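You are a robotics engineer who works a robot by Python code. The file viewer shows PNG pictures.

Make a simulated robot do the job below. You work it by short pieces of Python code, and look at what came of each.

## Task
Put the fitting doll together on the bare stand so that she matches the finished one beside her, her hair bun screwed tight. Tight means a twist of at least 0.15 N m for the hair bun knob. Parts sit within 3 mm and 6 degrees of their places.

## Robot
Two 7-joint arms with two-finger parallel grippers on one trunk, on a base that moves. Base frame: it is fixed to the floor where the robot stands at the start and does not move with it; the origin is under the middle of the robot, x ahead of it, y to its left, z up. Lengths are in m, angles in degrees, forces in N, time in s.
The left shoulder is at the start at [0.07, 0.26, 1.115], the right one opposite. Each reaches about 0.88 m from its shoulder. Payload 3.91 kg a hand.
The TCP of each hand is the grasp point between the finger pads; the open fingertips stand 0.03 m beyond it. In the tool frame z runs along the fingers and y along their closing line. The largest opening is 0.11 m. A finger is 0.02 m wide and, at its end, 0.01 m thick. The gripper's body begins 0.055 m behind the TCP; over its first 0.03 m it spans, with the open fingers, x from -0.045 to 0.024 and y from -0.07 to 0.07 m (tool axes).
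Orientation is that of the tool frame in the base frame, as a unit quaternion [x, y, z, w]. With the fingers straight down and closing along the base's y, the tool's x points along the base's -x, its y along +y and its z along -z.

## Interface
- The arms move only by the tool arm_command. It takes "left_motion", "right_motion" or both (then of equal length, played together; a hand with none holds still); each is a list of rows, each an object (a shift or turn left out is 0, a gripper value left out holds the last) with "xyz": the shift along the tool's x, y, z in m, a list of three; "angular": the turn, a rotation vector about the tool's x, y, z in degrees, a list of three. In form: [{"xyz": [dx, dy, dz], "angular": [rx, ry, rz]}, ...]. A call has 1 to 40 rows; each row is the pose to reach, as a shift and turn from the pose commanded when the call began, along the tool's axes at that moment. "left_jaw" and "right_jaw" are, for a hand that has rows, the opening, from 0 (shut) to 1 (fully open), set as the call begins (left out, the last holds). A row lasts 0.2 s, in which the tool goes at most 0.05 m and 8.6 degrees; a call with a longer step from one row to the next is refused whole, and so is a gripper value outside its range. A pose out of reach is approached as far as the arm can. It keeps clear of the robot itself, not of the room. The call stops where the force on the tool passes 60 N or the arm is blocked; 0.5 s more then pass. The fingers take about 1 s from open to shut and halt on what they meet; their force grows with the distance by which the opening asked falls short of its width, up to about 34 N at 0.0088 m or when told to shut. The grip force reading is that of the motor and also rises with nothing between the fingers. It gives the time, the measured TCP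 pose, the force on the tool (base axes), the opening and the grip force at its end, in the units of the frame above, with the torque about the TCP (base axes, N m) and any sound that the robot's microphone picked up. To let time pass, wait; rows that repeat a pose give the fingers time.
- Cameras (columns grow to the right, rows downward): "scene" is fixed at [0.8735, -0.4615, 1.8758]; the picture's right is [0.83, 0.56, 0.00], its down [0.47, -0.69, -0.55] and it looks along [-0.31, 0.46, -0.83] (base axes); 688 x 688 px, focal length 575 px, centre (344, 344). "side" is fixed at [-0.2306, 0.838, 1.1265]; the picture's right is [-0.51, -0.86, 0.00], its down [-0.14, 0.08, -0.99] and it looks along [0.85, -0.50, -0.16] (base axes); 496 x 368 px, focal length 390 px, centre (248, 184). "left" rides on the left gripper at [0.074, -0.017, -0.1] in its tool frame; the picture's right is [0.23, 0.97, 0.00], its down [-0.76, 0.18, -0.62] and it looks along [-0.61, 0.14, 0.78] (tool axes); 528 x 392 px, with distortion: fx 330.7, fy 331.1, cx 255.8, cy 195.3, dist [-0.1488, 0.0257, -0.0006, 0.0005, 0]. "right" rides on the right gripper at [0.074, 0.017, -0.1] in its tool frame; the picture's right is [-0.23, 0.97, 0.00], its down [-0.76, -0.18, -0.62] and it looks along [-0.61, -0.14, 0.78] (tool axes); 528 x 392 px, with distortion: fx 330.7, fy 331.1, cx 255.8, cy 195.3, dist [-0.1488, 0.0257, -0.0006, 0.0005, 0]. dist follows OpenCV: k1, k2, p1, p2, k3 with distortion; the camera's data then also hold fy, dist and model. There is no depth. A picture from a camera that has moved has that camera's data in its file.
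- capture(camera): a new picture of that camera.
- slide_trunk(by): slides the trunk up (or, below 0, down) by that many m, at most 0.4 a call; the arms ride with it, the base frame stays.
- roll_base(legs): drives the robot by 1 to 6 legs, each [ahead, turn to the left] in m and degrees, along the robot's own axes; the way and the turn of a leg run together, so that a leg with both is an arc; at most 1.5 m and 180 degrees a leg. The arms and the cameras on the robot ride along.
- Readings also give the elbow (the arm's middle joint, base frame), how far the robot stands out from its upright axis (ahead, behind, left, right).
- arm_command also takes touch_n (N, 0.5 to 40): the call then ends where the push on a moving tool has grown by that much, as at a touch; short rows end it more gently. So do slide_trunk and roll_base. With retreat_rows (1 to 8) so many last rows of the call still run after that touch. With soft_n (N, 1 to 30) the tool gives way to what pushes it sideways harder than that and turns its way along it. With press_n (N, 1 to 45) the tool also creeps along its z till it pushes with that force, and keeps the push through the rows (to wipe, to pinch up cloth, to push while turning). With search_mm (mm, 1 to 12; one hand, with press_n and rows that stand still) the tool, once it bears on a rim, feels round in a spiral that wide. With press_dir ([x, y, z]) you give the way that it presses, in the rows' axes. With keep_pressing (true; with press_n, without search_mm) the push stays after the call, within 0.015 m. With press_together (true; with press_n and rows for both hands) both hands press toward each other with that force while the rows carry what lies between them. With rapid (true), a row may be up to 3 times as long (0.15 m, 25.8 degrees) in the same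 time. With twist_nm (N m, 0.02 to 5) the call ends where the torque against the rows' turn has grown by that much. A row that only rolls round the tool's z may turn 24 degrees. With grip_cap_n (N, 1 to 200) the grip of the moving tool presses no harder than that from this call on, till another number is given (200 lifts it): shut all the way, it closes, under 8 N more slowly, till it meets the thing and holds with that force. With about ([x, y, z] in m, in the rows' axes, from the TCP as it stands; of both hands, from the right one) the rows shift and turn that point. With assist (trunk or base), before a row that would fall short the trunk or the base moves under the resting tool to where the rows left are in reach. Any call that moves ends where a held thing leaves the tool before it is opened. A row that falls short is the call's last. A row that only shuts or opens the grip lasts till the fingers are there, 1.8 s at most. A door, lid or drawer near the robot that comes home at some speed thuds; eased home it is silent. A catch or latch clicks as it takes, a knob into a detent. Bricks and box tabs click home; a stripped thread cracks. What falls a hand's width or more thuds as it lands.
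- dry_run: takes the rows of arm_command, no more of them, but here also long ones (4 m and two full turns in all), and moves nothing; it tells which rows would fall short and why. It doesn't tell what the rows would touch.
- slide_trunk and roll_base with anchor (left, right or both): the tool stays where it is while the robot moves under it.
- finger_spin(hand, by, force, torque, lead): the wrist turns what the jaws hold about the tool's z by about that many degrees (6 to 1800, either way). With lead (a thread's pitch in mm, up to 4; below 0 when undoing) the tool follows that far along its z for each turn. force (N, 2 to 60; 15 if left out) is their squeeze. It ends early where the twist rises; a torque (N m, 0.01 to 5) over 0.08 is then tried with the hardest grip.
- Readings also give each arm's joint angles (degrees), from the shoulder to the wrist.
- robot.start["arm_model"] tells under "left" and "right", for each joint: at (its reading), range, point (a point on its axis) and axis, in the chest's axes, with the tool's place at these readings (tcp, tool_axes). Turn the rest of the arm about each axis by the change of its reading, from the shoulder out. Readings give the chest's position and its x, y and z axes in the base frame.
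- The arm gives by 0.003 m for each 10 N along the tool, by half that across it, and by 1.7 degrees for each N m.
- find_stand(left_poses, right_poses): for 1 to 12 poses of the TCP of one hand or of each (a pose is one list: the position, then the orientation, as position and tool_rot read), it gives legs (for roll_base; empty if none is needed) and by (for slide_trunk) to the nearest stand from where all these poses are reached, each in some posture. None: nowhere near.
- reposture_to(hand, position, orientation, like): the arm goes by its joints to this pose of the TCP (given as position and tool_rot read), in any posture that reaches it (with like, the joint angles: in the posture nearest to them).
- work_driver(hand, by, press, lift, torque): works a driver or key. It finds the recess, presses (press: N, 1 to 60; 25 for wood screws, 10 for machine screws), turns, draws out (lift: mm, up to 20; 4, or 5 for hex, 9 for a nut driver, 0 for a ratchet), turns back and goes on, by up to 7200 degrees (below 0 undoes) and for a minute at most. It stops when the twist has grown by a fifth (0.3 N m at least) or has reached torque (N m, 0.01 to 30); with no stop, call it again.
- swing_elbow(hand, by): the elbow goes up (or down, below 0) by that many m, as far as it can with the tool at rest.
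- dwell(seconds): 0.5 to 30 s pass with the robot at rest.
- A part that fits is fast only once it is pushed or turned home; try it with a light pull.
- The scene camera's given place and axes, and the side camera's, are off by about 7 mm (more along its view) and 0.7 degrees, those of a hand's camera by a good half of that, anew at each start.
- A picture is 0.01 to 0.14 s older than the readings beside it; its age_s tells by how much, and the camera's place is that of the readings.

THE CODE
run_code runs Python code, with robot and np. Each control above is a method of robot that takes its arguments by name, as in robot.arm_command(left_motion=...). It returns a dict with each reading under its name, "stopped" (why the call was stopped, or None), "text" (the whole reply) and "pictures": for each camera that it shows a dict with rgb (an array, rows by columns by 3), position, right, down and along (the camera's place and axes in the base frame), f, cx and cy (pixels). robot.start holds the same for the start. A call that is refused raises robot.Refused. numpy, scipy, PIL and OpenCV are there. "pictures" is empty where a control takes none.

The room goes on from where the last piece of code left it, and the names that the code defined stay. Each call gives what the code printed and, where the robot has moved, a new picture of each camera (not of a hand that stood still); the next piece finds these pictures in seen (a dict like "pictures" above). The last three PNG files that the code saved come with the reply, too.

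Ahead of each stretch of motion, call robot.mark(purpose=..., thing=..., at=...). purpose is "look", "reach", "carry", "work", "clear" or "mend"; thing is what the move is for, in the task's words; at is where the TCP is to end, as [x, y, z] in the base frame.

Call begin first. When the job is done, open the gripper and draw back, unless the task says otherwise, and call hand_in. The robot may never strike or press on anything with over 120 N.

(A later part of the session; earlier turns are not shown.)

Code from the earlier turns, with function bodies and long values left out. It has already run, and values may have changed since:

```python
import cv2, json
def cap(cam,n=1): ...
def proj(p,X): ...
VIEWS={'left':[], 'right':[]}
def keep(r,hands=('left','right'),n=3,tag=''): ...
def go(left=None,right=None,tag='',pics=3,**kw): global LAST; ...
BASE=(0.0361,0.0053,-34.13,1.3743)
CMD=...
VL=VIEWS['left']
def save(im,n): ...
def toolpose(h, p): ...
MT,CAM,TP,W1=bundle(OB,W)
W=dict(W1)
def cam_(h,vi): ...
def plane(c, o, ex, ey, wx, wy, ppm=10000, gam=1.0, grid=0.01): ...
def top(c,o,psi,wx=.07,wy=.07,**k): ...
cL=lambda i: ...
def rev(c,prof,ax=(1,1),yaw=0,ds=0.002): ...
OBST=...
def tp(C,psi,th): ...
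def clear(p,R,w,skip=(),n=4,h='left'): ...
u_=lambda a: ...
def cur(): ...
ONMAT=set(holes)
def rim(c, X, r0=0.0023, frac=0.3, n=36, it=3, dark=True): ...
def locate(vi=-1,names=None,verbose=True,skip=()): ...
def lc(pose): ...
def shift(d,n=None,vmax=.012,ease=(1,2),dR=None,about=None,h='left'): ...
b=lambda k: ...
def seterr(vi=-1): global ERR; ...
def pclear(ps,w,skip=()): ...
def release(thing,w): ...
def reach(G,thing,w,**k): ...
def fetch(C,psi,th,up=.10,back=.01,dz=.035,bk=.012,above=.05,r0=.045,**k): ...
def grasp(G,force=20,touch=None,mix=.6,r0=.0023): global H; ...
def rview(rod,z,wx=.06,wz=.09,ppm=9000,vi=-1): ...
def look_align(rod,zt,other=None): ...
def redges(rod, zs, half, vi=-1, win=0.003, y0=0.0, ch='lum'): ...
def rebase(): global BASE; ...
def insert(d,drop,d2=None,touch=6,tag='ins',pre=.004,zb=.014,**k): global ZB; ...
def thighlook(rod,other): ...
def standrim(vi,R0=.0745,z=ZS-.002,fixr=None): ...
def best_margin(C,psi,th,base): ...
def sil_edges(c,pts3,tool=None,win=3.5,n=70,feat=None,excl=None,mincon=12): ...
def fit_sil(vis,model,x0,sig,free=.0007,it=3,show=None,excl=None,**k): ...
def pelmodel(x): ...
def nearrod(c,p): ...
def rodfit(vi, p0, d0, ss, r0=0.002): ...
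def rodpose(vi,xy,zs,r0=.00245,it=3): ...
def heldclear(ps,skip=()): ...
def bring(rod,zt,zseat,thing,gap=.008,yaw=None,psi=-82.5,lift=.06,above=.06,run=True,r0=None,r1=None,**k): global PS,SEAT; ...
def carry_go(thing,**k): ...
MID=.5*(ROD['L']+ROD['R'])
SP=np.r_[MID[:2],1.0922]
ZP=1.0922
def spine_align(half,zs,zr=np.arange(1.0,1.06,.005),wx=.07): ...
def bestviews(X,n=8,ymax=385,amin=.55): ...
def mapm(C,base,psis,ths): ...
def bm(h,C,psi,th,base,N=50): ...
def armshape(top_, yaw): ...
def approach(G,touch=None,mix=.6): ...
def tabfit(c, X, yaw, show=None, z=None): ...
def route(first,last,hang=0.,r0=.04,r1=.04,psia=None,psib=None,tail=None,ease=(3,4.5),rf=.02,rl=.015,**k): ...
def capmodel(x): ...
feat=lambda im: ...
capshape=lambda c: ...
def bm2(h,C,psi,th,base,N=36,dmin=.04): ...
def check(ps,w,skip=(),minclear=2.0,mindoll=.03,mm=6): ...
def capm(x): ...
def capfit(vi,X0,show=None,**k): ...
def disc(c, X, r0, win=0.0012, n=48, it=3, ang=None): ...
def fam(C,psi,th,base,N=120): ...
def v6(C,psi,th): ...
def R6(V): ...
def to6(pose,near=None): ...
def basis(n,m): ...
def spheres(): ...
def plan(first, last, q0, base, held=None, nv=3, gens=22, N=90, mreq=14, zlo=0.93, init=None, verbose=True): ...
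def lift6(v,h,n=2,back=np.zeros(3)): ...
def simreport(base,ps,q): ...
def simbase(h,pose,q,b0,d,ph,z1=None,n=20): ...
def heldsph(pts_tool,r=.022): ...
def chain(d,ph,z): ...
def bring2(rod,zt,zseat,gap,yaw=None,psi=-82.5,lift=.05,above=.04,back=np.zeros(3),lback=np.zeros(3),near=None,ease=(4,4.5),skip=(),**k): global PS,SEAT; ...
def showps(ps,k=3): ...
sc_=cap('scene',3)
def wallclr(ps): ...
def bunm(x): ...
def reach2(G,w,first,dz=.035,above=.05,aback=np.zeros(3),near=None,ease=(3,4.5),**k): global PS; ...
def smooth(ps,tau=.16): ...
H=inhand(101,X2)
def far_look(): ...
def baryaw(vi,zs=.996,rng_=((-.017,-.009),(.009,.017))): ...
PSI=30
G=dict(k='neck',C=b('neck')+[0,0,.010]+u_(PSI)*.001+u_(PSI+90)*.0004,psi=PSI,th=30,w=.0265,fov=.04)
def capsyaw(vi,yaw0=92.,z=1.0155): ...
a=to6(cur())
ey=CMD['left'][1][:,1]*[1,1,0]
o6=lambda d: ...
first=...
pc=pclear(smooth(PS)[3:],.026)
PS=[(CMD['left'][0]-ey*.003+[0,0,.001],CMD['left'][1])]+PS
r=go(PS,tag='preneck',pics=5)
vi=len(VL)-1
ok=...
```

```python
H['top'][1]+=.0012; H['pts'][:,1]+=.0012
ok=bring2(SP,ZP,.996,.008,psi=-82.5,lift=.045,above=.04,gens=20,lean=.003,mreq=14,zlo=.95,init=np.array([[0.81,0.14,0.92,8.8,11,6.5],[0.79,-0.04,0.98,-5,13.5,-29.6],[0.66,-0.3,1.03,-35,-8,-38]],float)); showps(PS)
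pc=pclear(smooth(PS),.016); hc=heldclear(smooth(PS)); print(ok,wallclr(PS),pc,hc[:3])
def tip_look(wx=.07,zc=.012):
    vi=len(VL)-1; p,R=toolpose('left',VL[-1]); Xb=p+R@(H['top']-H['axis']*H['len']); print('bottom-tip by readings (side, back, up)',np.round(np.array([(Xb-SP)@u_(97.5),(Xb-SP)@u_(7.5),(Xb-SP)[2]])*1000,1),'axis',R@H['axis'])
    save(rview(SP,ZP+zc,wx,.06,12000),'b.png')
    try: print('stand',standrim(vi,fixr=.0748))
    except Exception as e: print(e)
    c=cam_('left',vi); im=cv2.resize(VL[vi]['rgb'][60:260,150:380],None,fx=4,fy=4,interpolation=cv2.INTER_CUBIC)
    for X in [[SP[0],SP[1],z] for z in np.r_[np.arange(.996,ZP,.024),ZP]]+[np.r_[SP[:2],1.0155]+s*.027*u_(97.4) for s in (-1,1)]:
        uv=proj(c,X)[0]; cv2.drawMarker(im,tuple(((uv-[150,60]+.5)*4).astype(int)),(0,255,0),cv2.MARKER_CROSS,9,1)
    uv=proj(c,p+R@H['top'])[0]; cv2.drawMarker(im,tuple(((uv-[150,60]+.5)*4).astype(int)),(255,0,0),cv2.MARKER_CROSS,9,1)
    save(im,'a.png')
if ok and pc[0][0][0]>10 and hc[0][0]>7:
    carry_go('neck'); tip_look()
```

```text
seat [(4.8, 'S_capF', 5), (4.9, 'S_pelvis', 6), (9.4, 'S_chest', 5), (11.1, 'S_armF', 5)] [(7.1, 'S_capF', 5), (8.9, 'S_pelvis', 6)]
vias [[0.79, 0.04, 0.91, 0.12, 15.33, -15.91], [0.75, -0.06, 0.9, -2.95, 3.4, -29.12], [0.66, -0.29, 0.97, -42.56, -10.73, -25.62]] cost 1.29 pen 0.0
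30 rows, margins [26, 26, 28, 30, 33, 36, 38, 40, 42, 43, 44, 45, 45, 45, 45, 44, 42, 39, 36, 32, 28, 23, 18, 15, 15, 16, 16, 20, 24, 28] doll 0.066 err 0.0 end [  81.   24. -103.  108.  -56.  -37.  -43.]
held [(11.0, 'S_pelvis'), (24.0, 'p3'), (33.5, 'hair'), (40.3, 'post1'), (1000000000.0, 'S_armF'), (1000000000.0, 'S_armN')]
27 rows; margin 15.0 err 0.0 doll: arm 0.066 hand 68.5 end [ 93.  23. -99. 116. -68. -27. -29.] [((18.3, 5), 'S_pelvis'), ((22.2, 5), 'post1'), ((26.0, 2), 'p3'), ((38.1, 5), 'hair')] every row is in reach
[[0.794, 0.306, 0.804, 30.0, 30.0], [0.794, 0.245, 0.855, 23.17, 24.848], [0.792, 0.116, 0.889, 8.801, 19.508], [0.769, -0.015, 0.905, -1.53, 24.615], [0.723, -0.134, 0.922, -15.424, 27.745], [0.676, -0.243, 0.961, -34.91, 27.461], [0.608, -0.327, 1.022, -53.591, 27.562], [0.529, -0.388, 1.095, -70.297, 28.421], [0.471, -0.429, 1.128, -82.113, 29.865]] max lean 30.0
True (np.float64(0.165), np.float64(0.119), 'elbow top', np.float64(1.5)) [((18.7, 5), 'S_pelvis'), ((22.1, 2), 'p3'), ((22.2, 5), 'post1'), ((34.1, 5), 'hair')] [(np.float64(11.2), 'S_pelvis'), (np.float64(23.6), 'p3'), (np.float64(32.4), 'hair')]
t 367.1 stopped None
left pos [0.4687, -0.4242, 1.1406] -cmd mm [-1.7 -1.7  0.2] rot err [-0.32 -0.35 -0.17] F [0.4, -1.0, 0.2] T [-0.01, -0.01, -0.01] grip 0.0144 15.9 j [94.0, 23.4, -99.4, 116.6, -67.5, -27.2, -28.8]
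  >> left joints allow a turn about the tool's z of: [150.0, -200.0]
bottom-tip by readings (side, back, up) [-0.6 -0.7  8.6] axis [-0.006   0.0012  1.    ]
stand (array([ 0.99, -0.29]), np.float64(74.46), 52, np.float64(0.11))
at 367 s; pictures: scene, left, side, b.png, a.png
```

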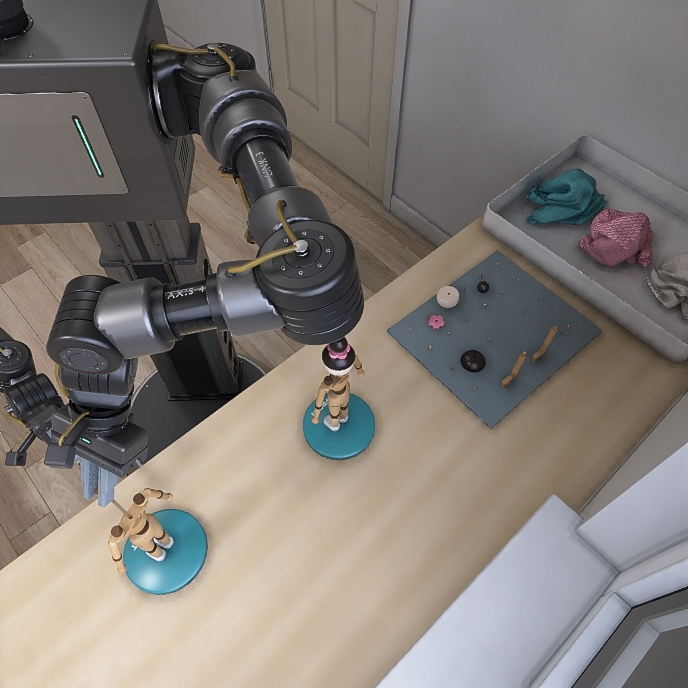

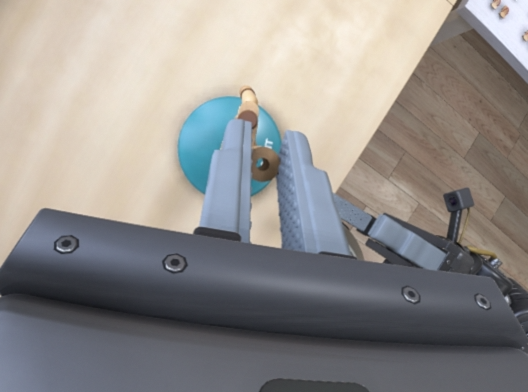

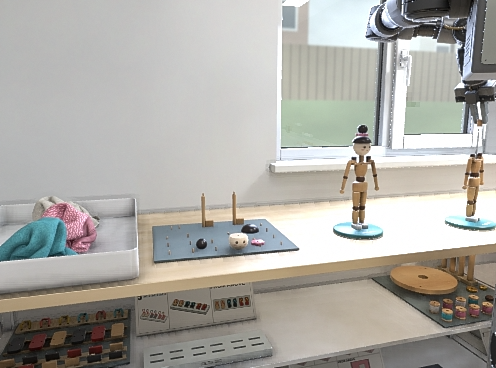

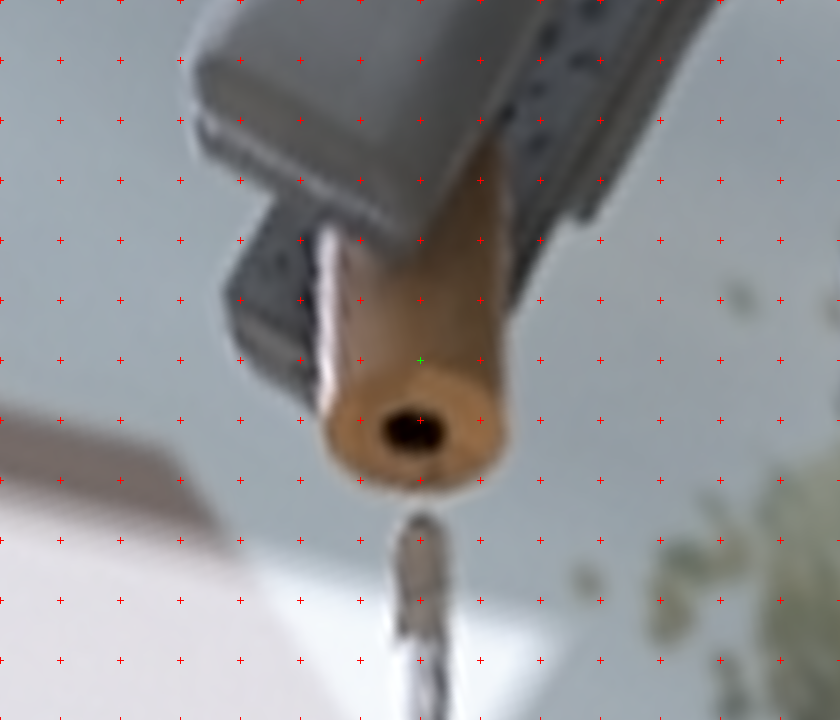

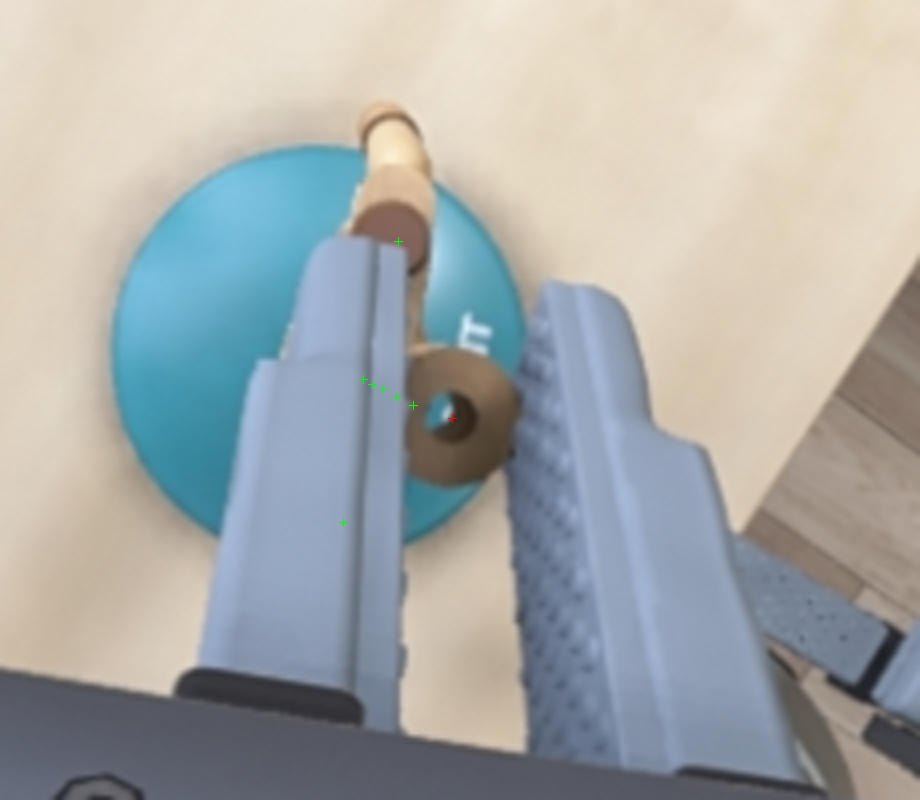

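```python
r=go(shift(.0009*u_(7.5)+.0001*u_(97.5)-[0,0,.004],n=3,ease=(1,2)),tag='alignN',pics=4); keep(r,['right'],3,'alignN'); tip_look(zc=.006)
```

```text
t 367.8 stopped None
left pos [0.471, -0.422, 1.1362] -cmd mm [-0.3  0.3 -0.2] rot err [-0.02 -0.17 -0.2 ] F [0.0, 0.5, -0.3] T [0.03, 0.01, 0.03] grip 0.0144 16.2 j [93.3, 23.7, -99.6, 116.5, -67.0, -27.7, -29.4]
  >> left joints allow a turn about the tool's z of: [150.0, -200.0]
bottom-tip by readings (side, back, up) [0.3 1.3 3.9] axis [-0.0054  0.0009  1.    ]
stand (array([ 1.12, -0.58]), np.float64(74.56), 51, np.float64(0.11))
at 368 s; pictures: scene, left, side, b.png, a.png
```

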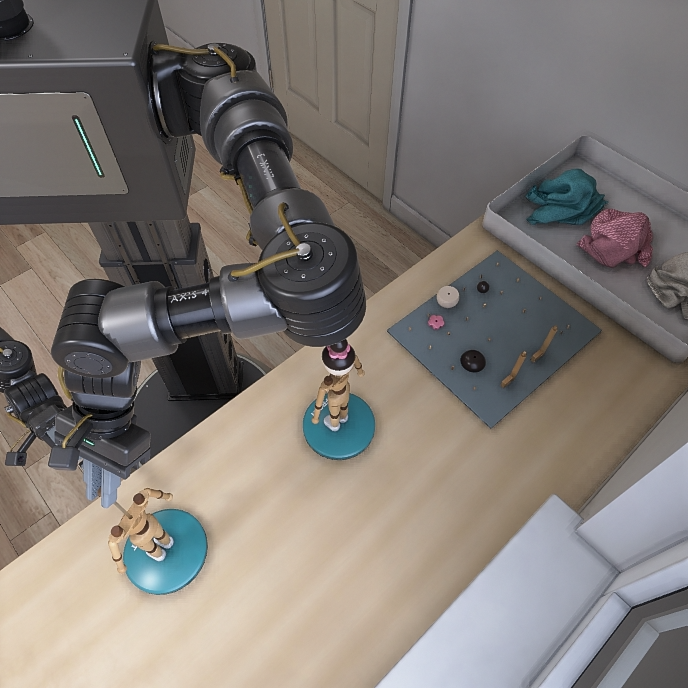

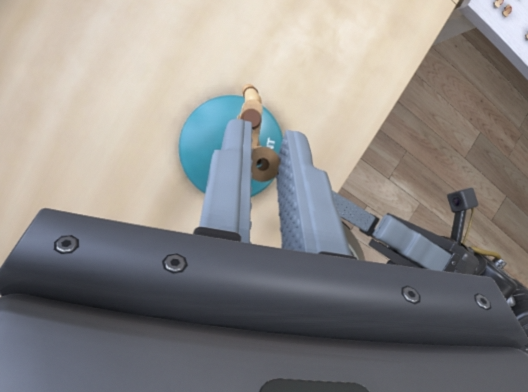

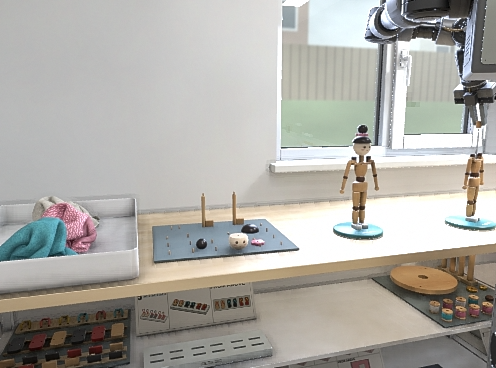

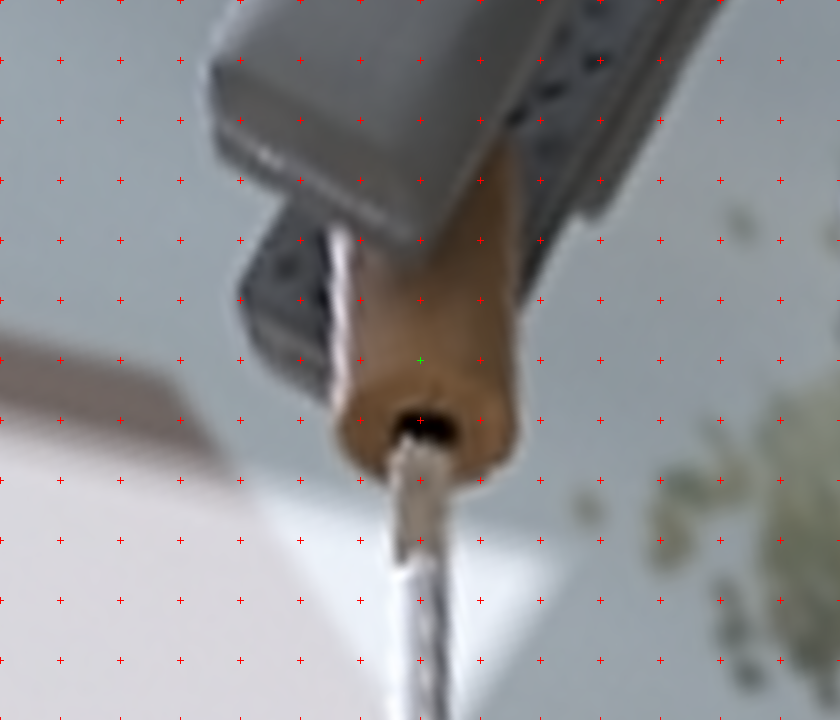

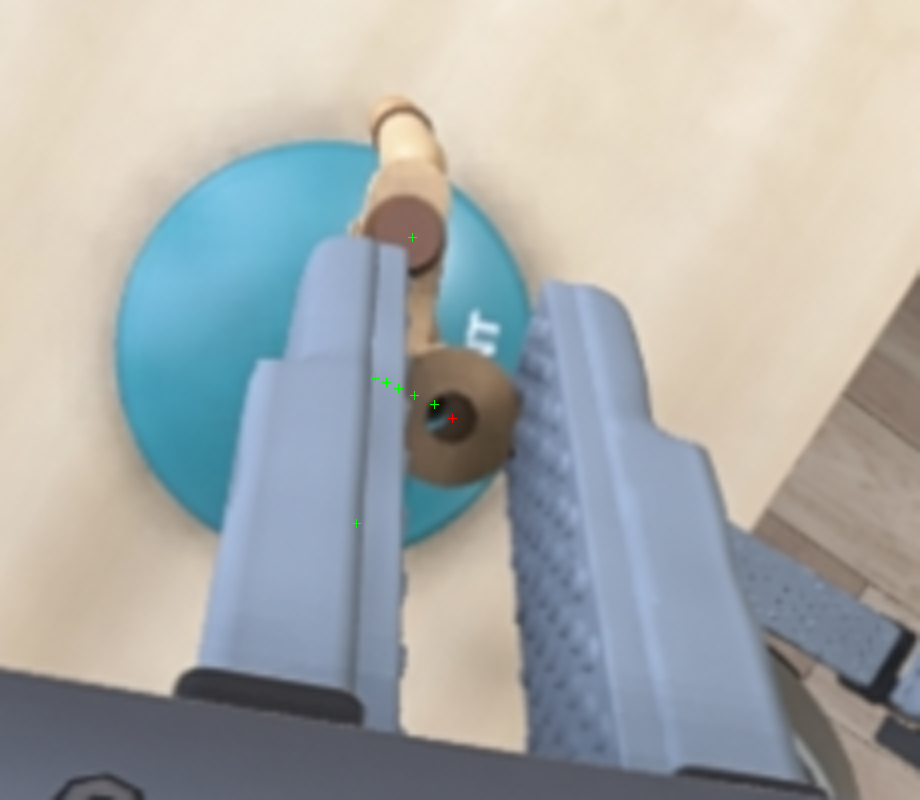

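```python
d=-.0002*u_(97.5)-.0001*u_(7.5)
r=insert(d,.0992,touch=4,pre=.0015)
save(rview(SP,1.01,.1,.08,9000),'b.png'); vi=len(VL)-1
c=cam_('left',vi); save(top(c,np.r_[MID[:2],1.0155],-82.5,.06,.11,ppm=8000,grid=.005,gam=.7),'a.png')
```

```text
t 372.9 stopped None
left pos [0.4691, -0.4221, 1.0375] -cmd mm [-2.2  0.4  0.3] rot err [-0.02 -0.17 -0.2 ] F [-0.2, 0.0, -0.4] T [0.01, 0.03, 0.01] grip 0.0144 15.5 j [80.8, 23.8, -103.2, 109.2, -56.3, -37.5, -42.5]
  >> left joints allow a turn about the tool's z of: [140.0, -220.0]
top [ 0.4695 -0.4278  1.0195] bottom z 0.9971 axis [-0.0042  0.0011  1.    ]
at 373 s; pictures: scene, left, side, b.png, a.png
```

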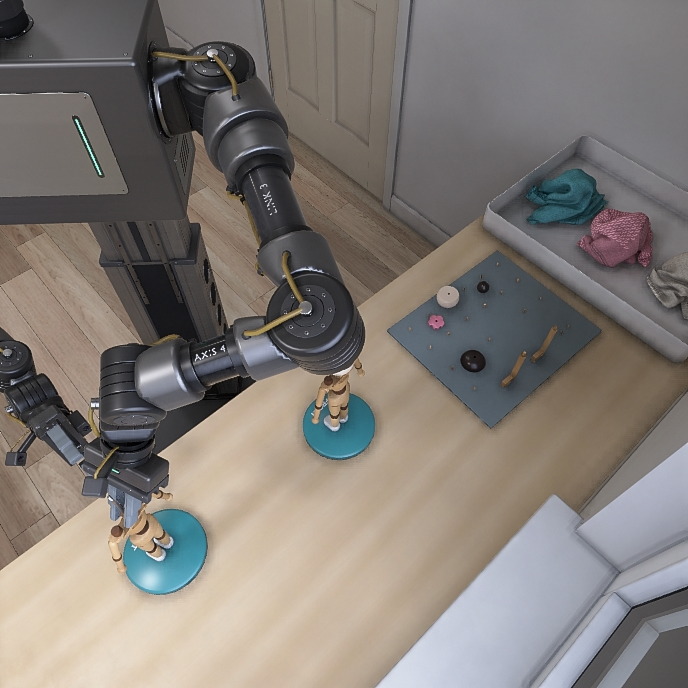

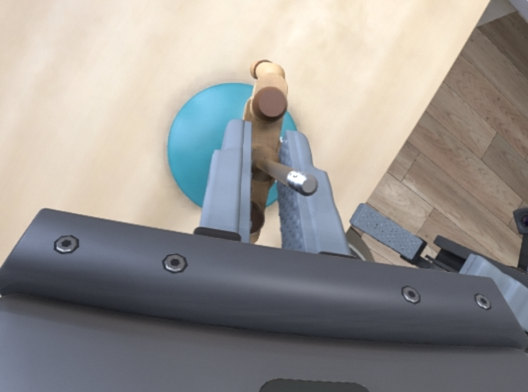

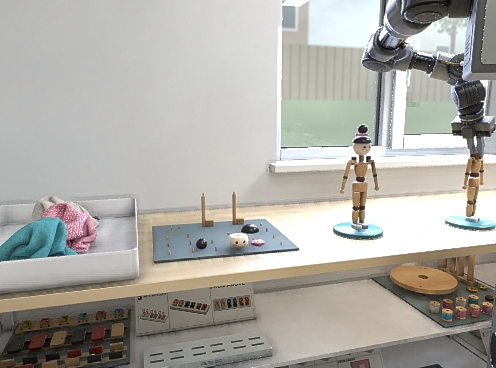

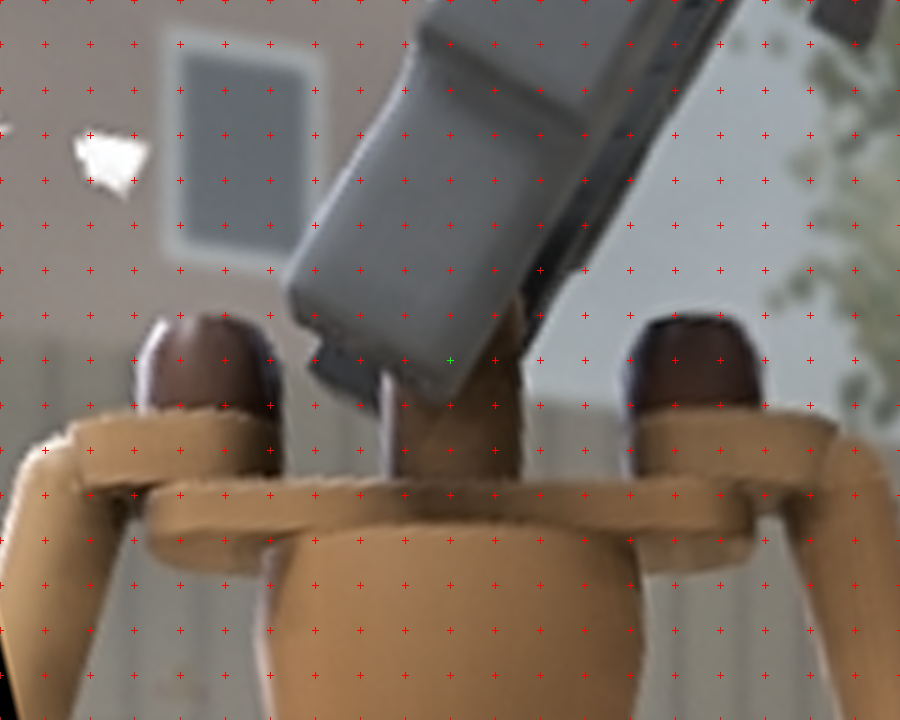

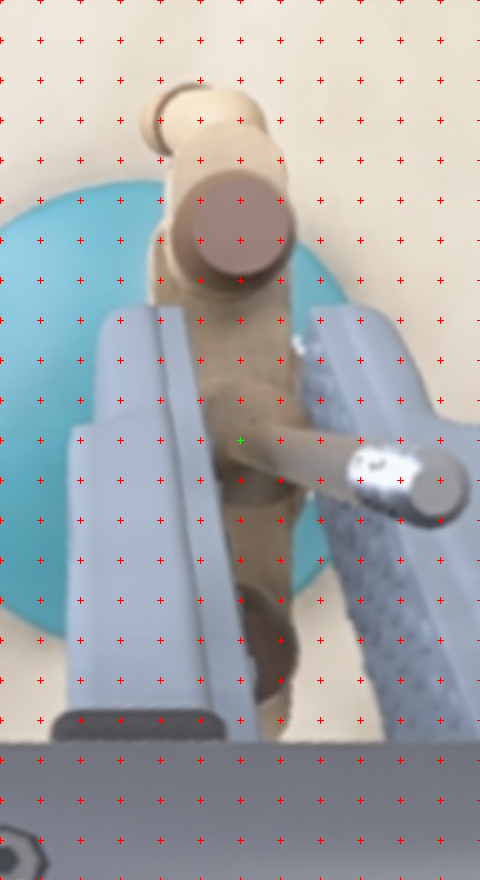

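```python
r=release('neck',.064); keep(r,['right'],3,'neck on'); OBST['S_neck']=rev(np.r_[MID[:2],.996],[(0,.008),(.022,.008)])
try: capsyaw(len(VL)-1,97.)
except Exception as e: print(e)
def facing(c,o,w=.08,ppm=5000,gam=.9):
    v=o-c['position']; v/=np.linalg.norm(v); ex=np.cross(v,[0,0,1]); ex/=np.linalg.norm(ex); ey=np.cross(ex,v); return plane(c,o,ex,ey,w,w,ppm=ppm,grid=None,gam=gam)
hc_=W['head']-[0,0,.016]; bv=bestviews(hc_,12); print(bv)
ims=[facing(cL(i),hc_,.07,5000) for _,i,_,_ in bv[:8]]
ss=dict(CAM['side',0]); ss['rgbf']=cap('side',8)['rgbf']; ims=ims[:7]+[facing(ss,hc_,.07,5000)]
while len(ims)<8: ims.append(ims[-1]*0)
save(np.vstack([np.hstack(ims[:4]),np.hstack(ims[4:8])]),'a.png'); save(rview(SP,1.01,.1,.08,9000),'b.png')
```

```text
t 373.7 stopped None
left pos [0.4701, -0.4217, 1.0371] -cmd mm [-1.2  0.8 -0.1] rot err [-0.02 -0.17 -0.2 ] F [0.7, 0.6, -0.1] T [-0.01, 0.01, 0.01] grip 0.0643 0.1 j [80.7, 23.8, -103.2, 109.0, -56.2, -37.4, -42.7]
  >> left joints allow a turn about the tool's z of: [140.0, -220.0]
   [ 0.4663 -0.4016  1.0155] 6.06 0.241 36
   [ 0.4745 -0.4551  1.0155] 6.18 0.088 30
view 114 heading 98.7 span 54.1 mid [ 0.  -0.2]
[(0.181, 53, 57, -126), (0.212, 52, 62, -132), (0.314, 5, 77, 111), (0.416, 0, 68, -166), (0.577, 1, 74, -166)]
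at 374 s; pictures: scene, left, side, a.png, b.png
```

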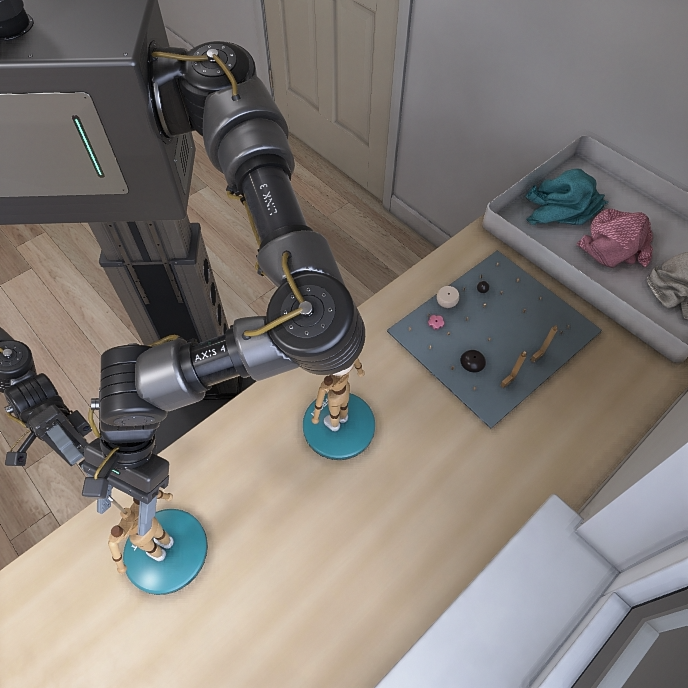

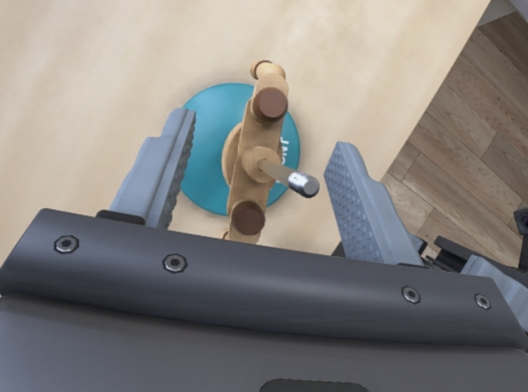

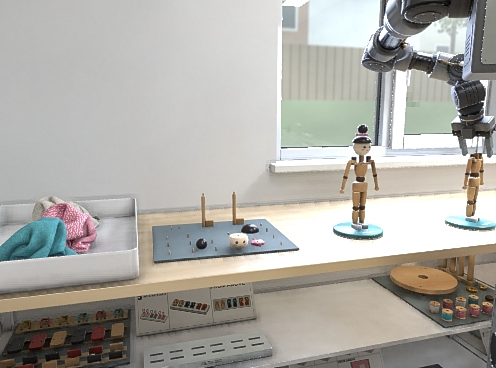

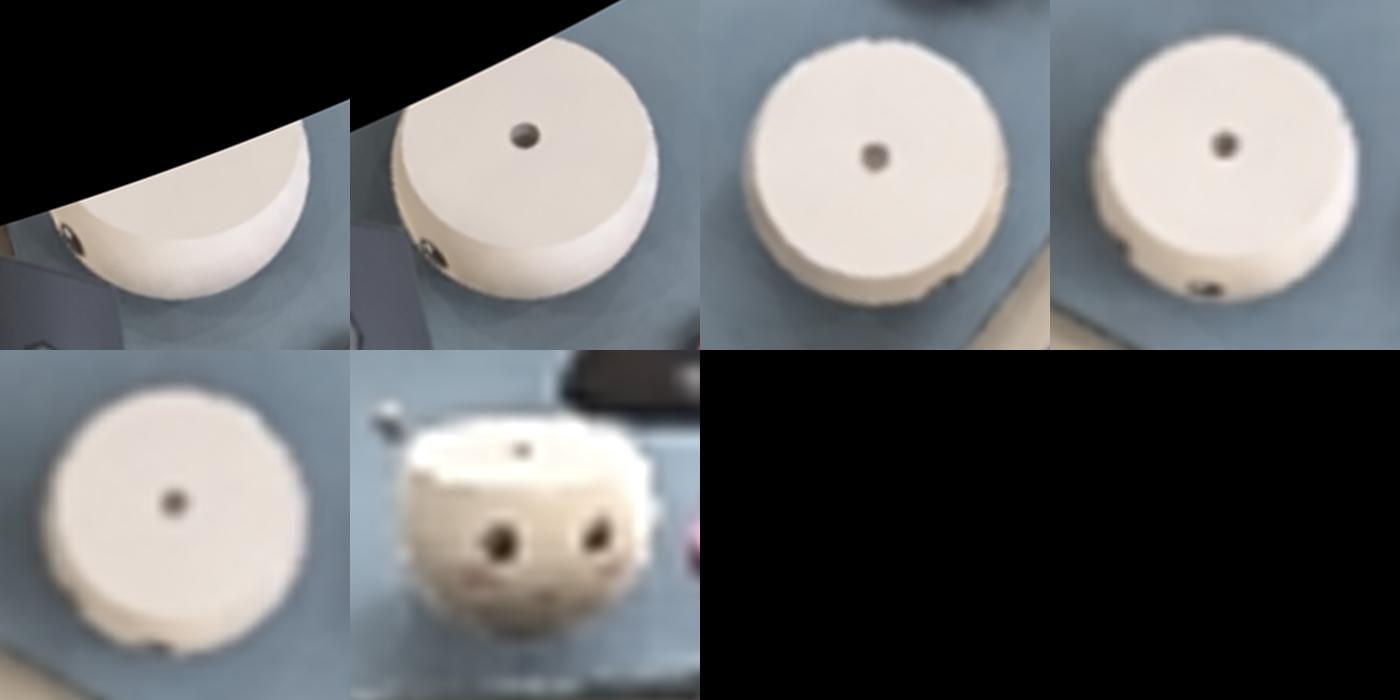

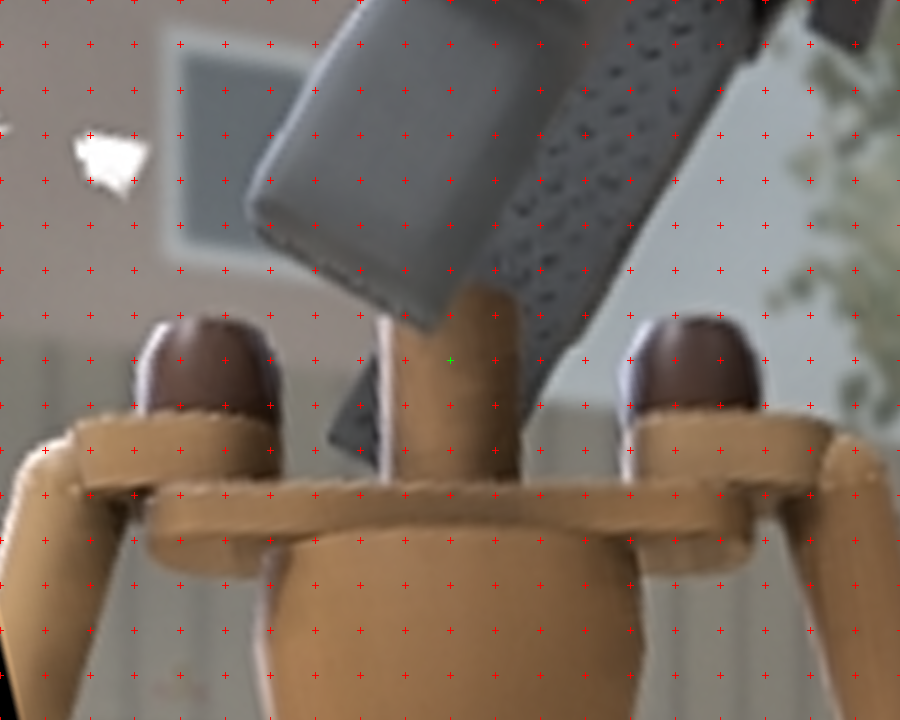

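```python
DH=np.array([.5963,-.0440,1.05]); out=[]
for h in ('left','right'):
    for i,v in enumerate(VIEWS[h]):
        try: c=cam_(h,i)
        except Exception: continue
        uv=proj(c,DH)[0]; d=np.linalg.norm(DH-c['position']); a=(DH-c['position'])@c['along']
        if a>.03 and a/d>.55 and 3<uv[0]<525 and 3<uv[1]<300: out.append((round(d,3),h,i,uv.round().tolist(),int(np.degrees(np.arctan2(*(c['position']-DH)[1::-1])))))
print(sorted(out)[:20])
print([ (k,len(v)) for k,v in VIEWS.items()], list(robot.start['pictures']))
ims=[facing(cam_(h,i),DH+[0,0,.01],.12,3000) for _,h,i,_,_ in sorted(out)[:4]]
ss=dict(CAM['side',0]); ss['rgbf']=cap('side',12)['rgbf']; ims.append(facing(ss,DH+[0,0,.01],.12,3000))
save(np.hstack(ims),'a.png')
s0=dict(CAM['scene',0]); print(s0.keys()); s0['rgbf']=sc_['rgbf']
save(np.hstack([top(s0,[.5963,-.0440,1.078],172.6,.07,.07,ppm=9000,grid=None),top(s0,W['flower'],163.5,.07,.07,ppm=9000,grid=None)]),'b.png')
```

```text
[(np.float64(0.494), 'right', 1, [300.0, 232.0], 177), (np.float64(0.585), 'right', 4, [492.0, 102.0], -162)]
[('left', 115), ('right', 72)] ['scene', 'right', 'left', 'side']
dict_keys(['position', 'right', 'down', 'along', 'f', 'cx', 'cy', 'age_s', 'rgb', 'rgbf'])
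at 374 s; pictures: a.png, b.png
```

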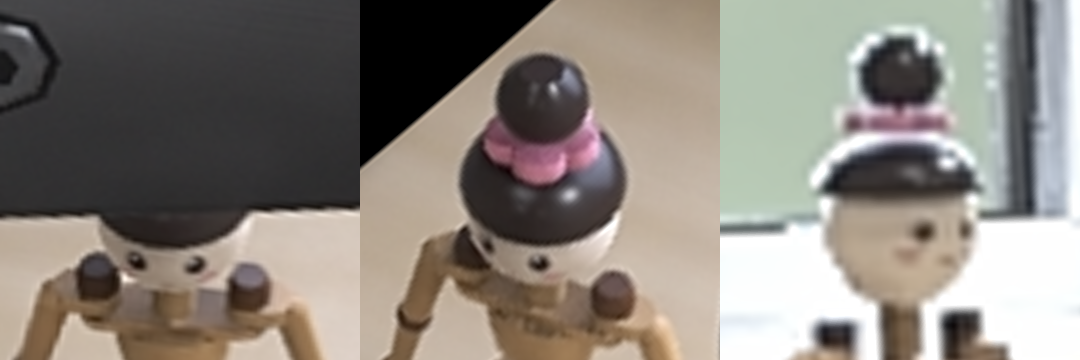

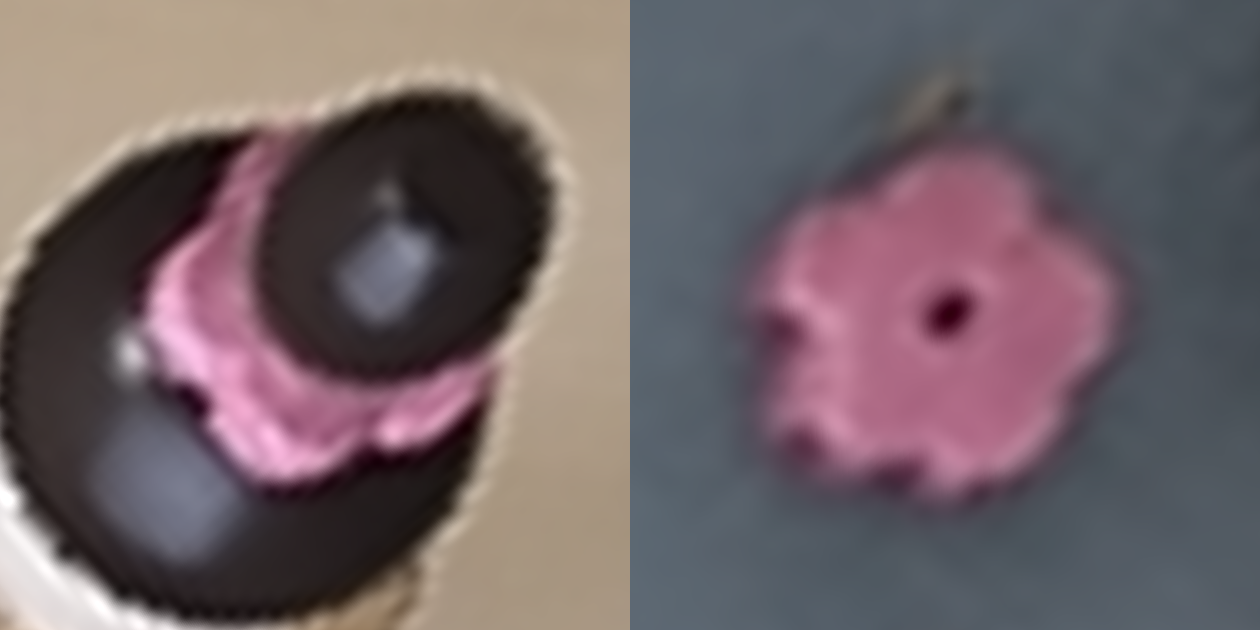

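```python
RH=.0268
def headshape(c): return rev(np.array(c,float),[(z,max(.007,np.sqrt(max(0,RH**2-(z-.026)**2)))) for z in np.linspace(0,.037,14)])
OBST['head']=headshape(b('head'))
PSI=-16.7; G=dict(k='head',C=b('head')+[0,0,.017]-u_(PSI)*.010+u_(PSI+90)*.0004,psi=PSI,th=0,w=.0643,fov=.09,yaw=163.3)
print(clear(*tp(G['C'],PSI,0),.0643),bm2('left',G['C'],PSI,0,BASE))
ERR=np.array([-.001,.0005,0]); ERRM=np.array([.0025,-.0005,.0005]); a=to6(cur())
first=[a,a+o6(u_(97.5)*.012+[0,0,.02]),a+o6(u_(80)*.045+[0,0,.045])]
ok=reach2(G,.0643,first,dz=.035,above=.05,gens=28,lean=.004,mreq=14,zlo=.95,init=np.array([[.68,-.22,1.02,-55,5,-25],[.77,0.02,.97,-35,15,-10],[.70,.25,.95,-20,5,5]],float))
print(ok,pclear(smooth(PS),.0643))
```

```text
[(5.0, 'head', 5), (10.6, 'flower', 5), (17.2, 'p1', 2), (18.0, 'p5', 5)] 48
vias [[0.7, -0.26, 0.98, -48.71, -15.74, -34.33], [0.74, 0.02, 0.9, -13.8, -10.3, -42.25], [0.67, 0.28, 0.9, -15.22, 3.57, -7.86]] cost 1.28 pen 0.0
28 rows, margins [26, 23, 25, 25, 28, 32, 37, 41, 45, 49, 48, 47, 46, 45, 43, 41, 39, 37, 35, 33, 30, 26, 22, 18, 15, 14, 13, 12] doll 0.097 err 0.0 end [  22.   81. -135.   79.   23.    1.  -45.]
[[0.472, -0.423, 1.016, -82.113, 29.865], [0.564, -0.338, 1.024, -69.502, 31.588], [0.682, -0.239, 0.979, -48.292, 37.005], [0.727, -0.089, 0.932, -27.674, 40.824], [0.721, 0.079, 0.903, -15.519, 33.688], [0.673, 0.251, 0.898, -15.147, 12.488], [0.622, 0.362, 0.856, -16.7, 0.0]] max lean 41.0
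(np.float64(0.147), np.float64(0.099), 'elbow top', np.float64(1.49))
27 rows; margin 13.0 err 0.0 doll: arm 0.097 hand 80.7 end [  25.   88. -134.   87.   19.    1.  -51.] [((16.3, 5), 'head'), ((18.3, 5), 'S_pelvis'), ((23.1, 5), 'S_neck'), ((25.2, 5), 'S_capN')] every row is in reach
True [((12.9, 0), 'S_pelvis'), ((16.7, 5), 'head'), ((22.3, 5), 'S_capN'), ((22.5, 5), 'S_neck')]
at 374 s; pictures: scene, side
```

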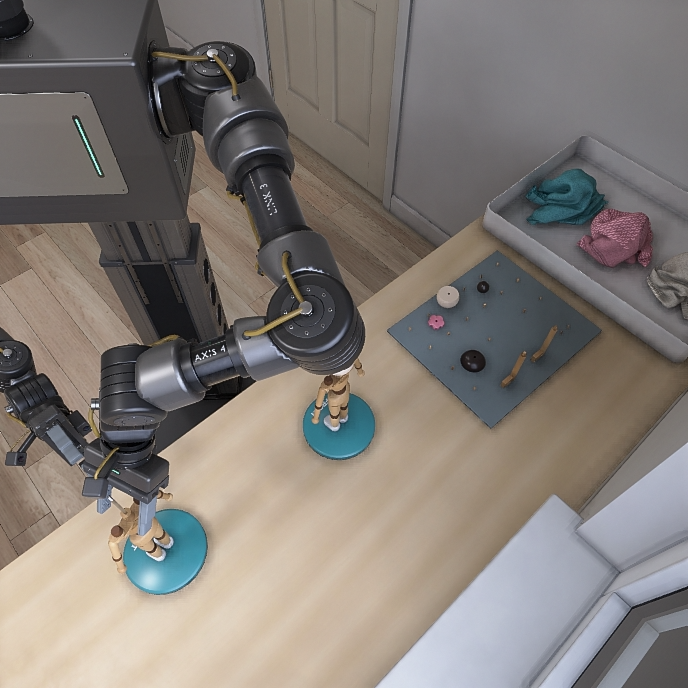

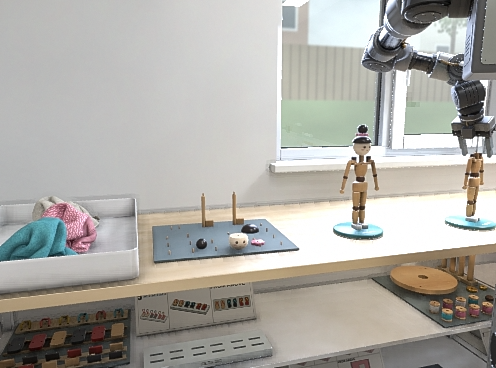

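```python
robot.mark(purpose='reach',thing='head',at=[float(x) for x in tp(G['C'],PSI,0)[0]])
r=go(PS,tag='prehead',pics=5); locate(); seterr(); keep(r,['right'],3,'away'); vi=len(VL)-1; c=cam_('left',vi)
print(rim(c,W['head'],r0=.003),disc(c,W['head'],.0247,win=.002,ang=np.arange(-70,71,5)+PSI),W['head'])
save(top(c,W['head'],PSI,.09,.09,ppm=9000,grid=.005),'a.png')
```

```text
t 379.5 stopped None
left pos [0.6354, 0.3576, 0.8666] -cmd mm [ 4.1 -1.5 -0.4] rot err [-0.03 -0.23 -0.32] F [-1.1, -0.2, -0.3] T [0.02, 0.03, 0.04] grip 0.0643 0.0 j [21.7, 88.7, -129.2, 87.1, 17.5, 1.4, -51.5]
  >> left joints allow a turn about the tool's z of: [120.0, -220.0]
view 115 shift [ 0.4 -0.3  0.1] [ 0.02 -0.02  0.04] true-cmd [ 3.7 -1.4 -0.3] [-0.04 -0.01 -0.22] {'flower': [-0.0, -0.8], 'head': [0.1, 0.3]}
(array([0.6339, 0.3583, 0.8227]), np.float64(0.0027403115403353113), np.float64(0.034076366222366525)) (array([0.6327, 0.3581, 0.8227]), np.float64(0.024062262853100768), np.float64(0.09245717149659535), 28) [0.6337 0.3583 0.8227]
at 379 s; pictures: scene, left, side, a.png
```

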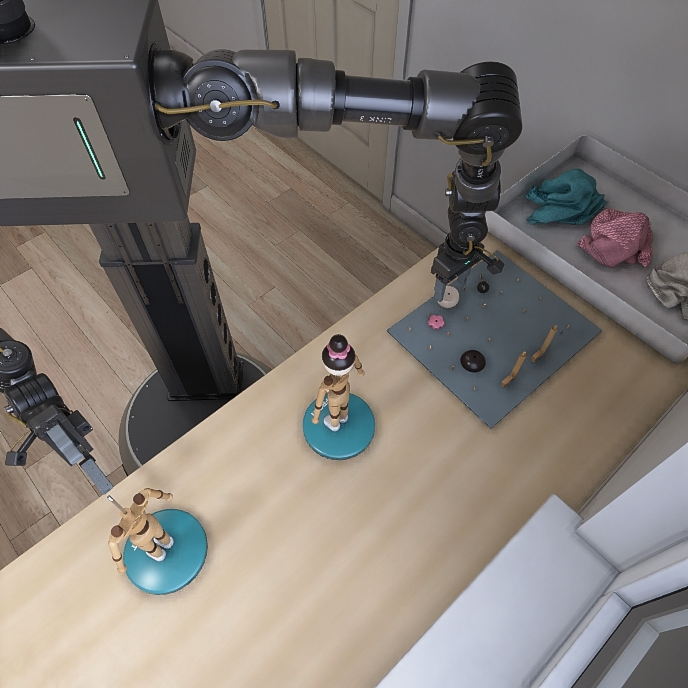

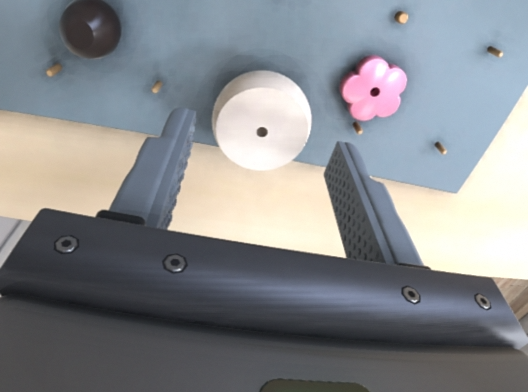

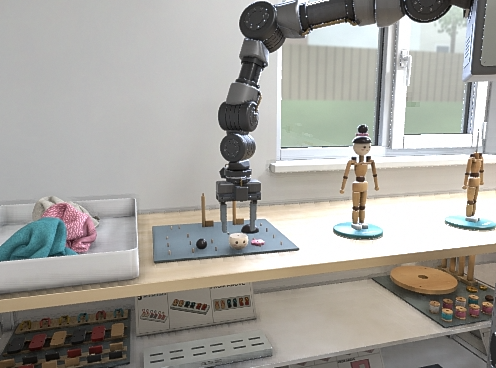

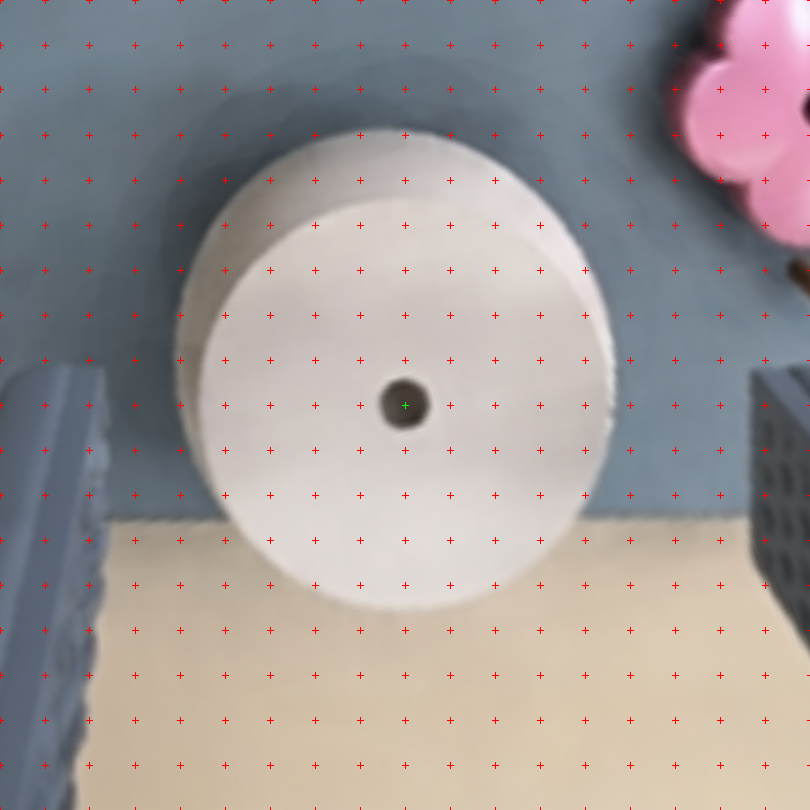

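```python
W['head']=np.array([.6339,.3583,.8227]); G['C']=b('head')+[0,0,.017]-u_(PSI)*.010+u_(PSI+90)*.0004; ERRM=np.array([.0028,-.001,.0003])
if approach(G,mix=.5):
    vi=len(VL)-1; c=cam_('left',vi); X,r_,e_=rim(c,W['head'],r0=.0028); p,R=TP['left',vi]; xt=R.T@(X-p)*1000; print(X,r_,e_,'in tool',xt.round(2))
    ey=CMD['left'][1][:,1]; d=ey*(xt[1]-.4)/1000 if abs(xt[1]-.4)>.5 else np.zeros(3)
    if abs(xt[1])<2.5 and abs(xt[0])<3:
        ONMAT.discard('head'); r=go([(CMD['left'][0]+d*.8,CMD['left'][1])],tag='griphead',left_jaw=0,grip_cap_n=7,pics=5); locate(); seterr(); vi=len(VL)-1; c=cam_('left',vi)
        X2,r_,e_=rim(c,X,r0=.0028); p,R=TP['left',vi]; print(X2,r_,e_,'in tool',(R.T@(X2-p)*1000).round(2))
        save(np.hstack([top(cam_('left',i),x_,PSI,.075,.075,ppm=9000,grid=.005) for i,x_ in ((vi-1,X),(vi,X2))]),'a.png')
```

```text
5 [((5.0, 5), 'head'), ((10.1, 5), 'flower'), ((17.0, 2), 'p1'), ((17.9, 5), 'p5')]
t 380.8 stopped None
left pos [0.6349, 0.3597, 0.8319] -cmd mm [ 4.1 -0.2 -0.6] rot err [-0.02 -0.11 -0.32] F [0.2, 0.0, 0.6] T [0.04, 0.02, -0.03] grip 0.0643 0.0 j [18.0, 82.2, -129.9, 80.3, 21.7, 1.4, -46.9]
  >> left joints allow a turn about the tool's z of: [130.0, -220.0]
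view 116 shift [ 0.2 -0.3  0.2] [ 0.03 -0.02  0.05] true-cmd [ 3.6  0.2 -0.2] [ 0.01 -0.05 -0.23] {'flower': [-0.1, -0.8], 'head': [0.1, 0.4]}
[0.634  0.3584 0.8227] 0.0027190583253493155 0.03179093096033906 in tool [0.11 1.72 9.6 ]
t 382.1 stopped None
left pos [0.6327, 0.3581, 0.8312] -cmd mm [ 2.2 -0.8 -1.3] rot err [-0.02 -0.11 -0.32] F [-0.1, -1.4, -0.4] T [0.01, 0.05, -0.02] grip 0.0521 0.0 j [18.0, 82.1, -129.8, 80.4, 21.5, 1.4, -46.9]
  >> left joints allow a turn about the tool's z of: [130.0, -220.0]
view 117 shift [ 1.4 -0.9 -0.1] [-0.   -0.    0.01] true-cmd [ 4.1 -0.3 -1. ] [-0.03 -0.11 -0.25] {'flower': [0.0, -0.0]}
[0.6345 0.3585 0.8227] 0.002713989677152135 0.018771921914457645 in tool [-0.08  0.16  8.78]
at 382 s; pictures: scene, left, side, a.png
```

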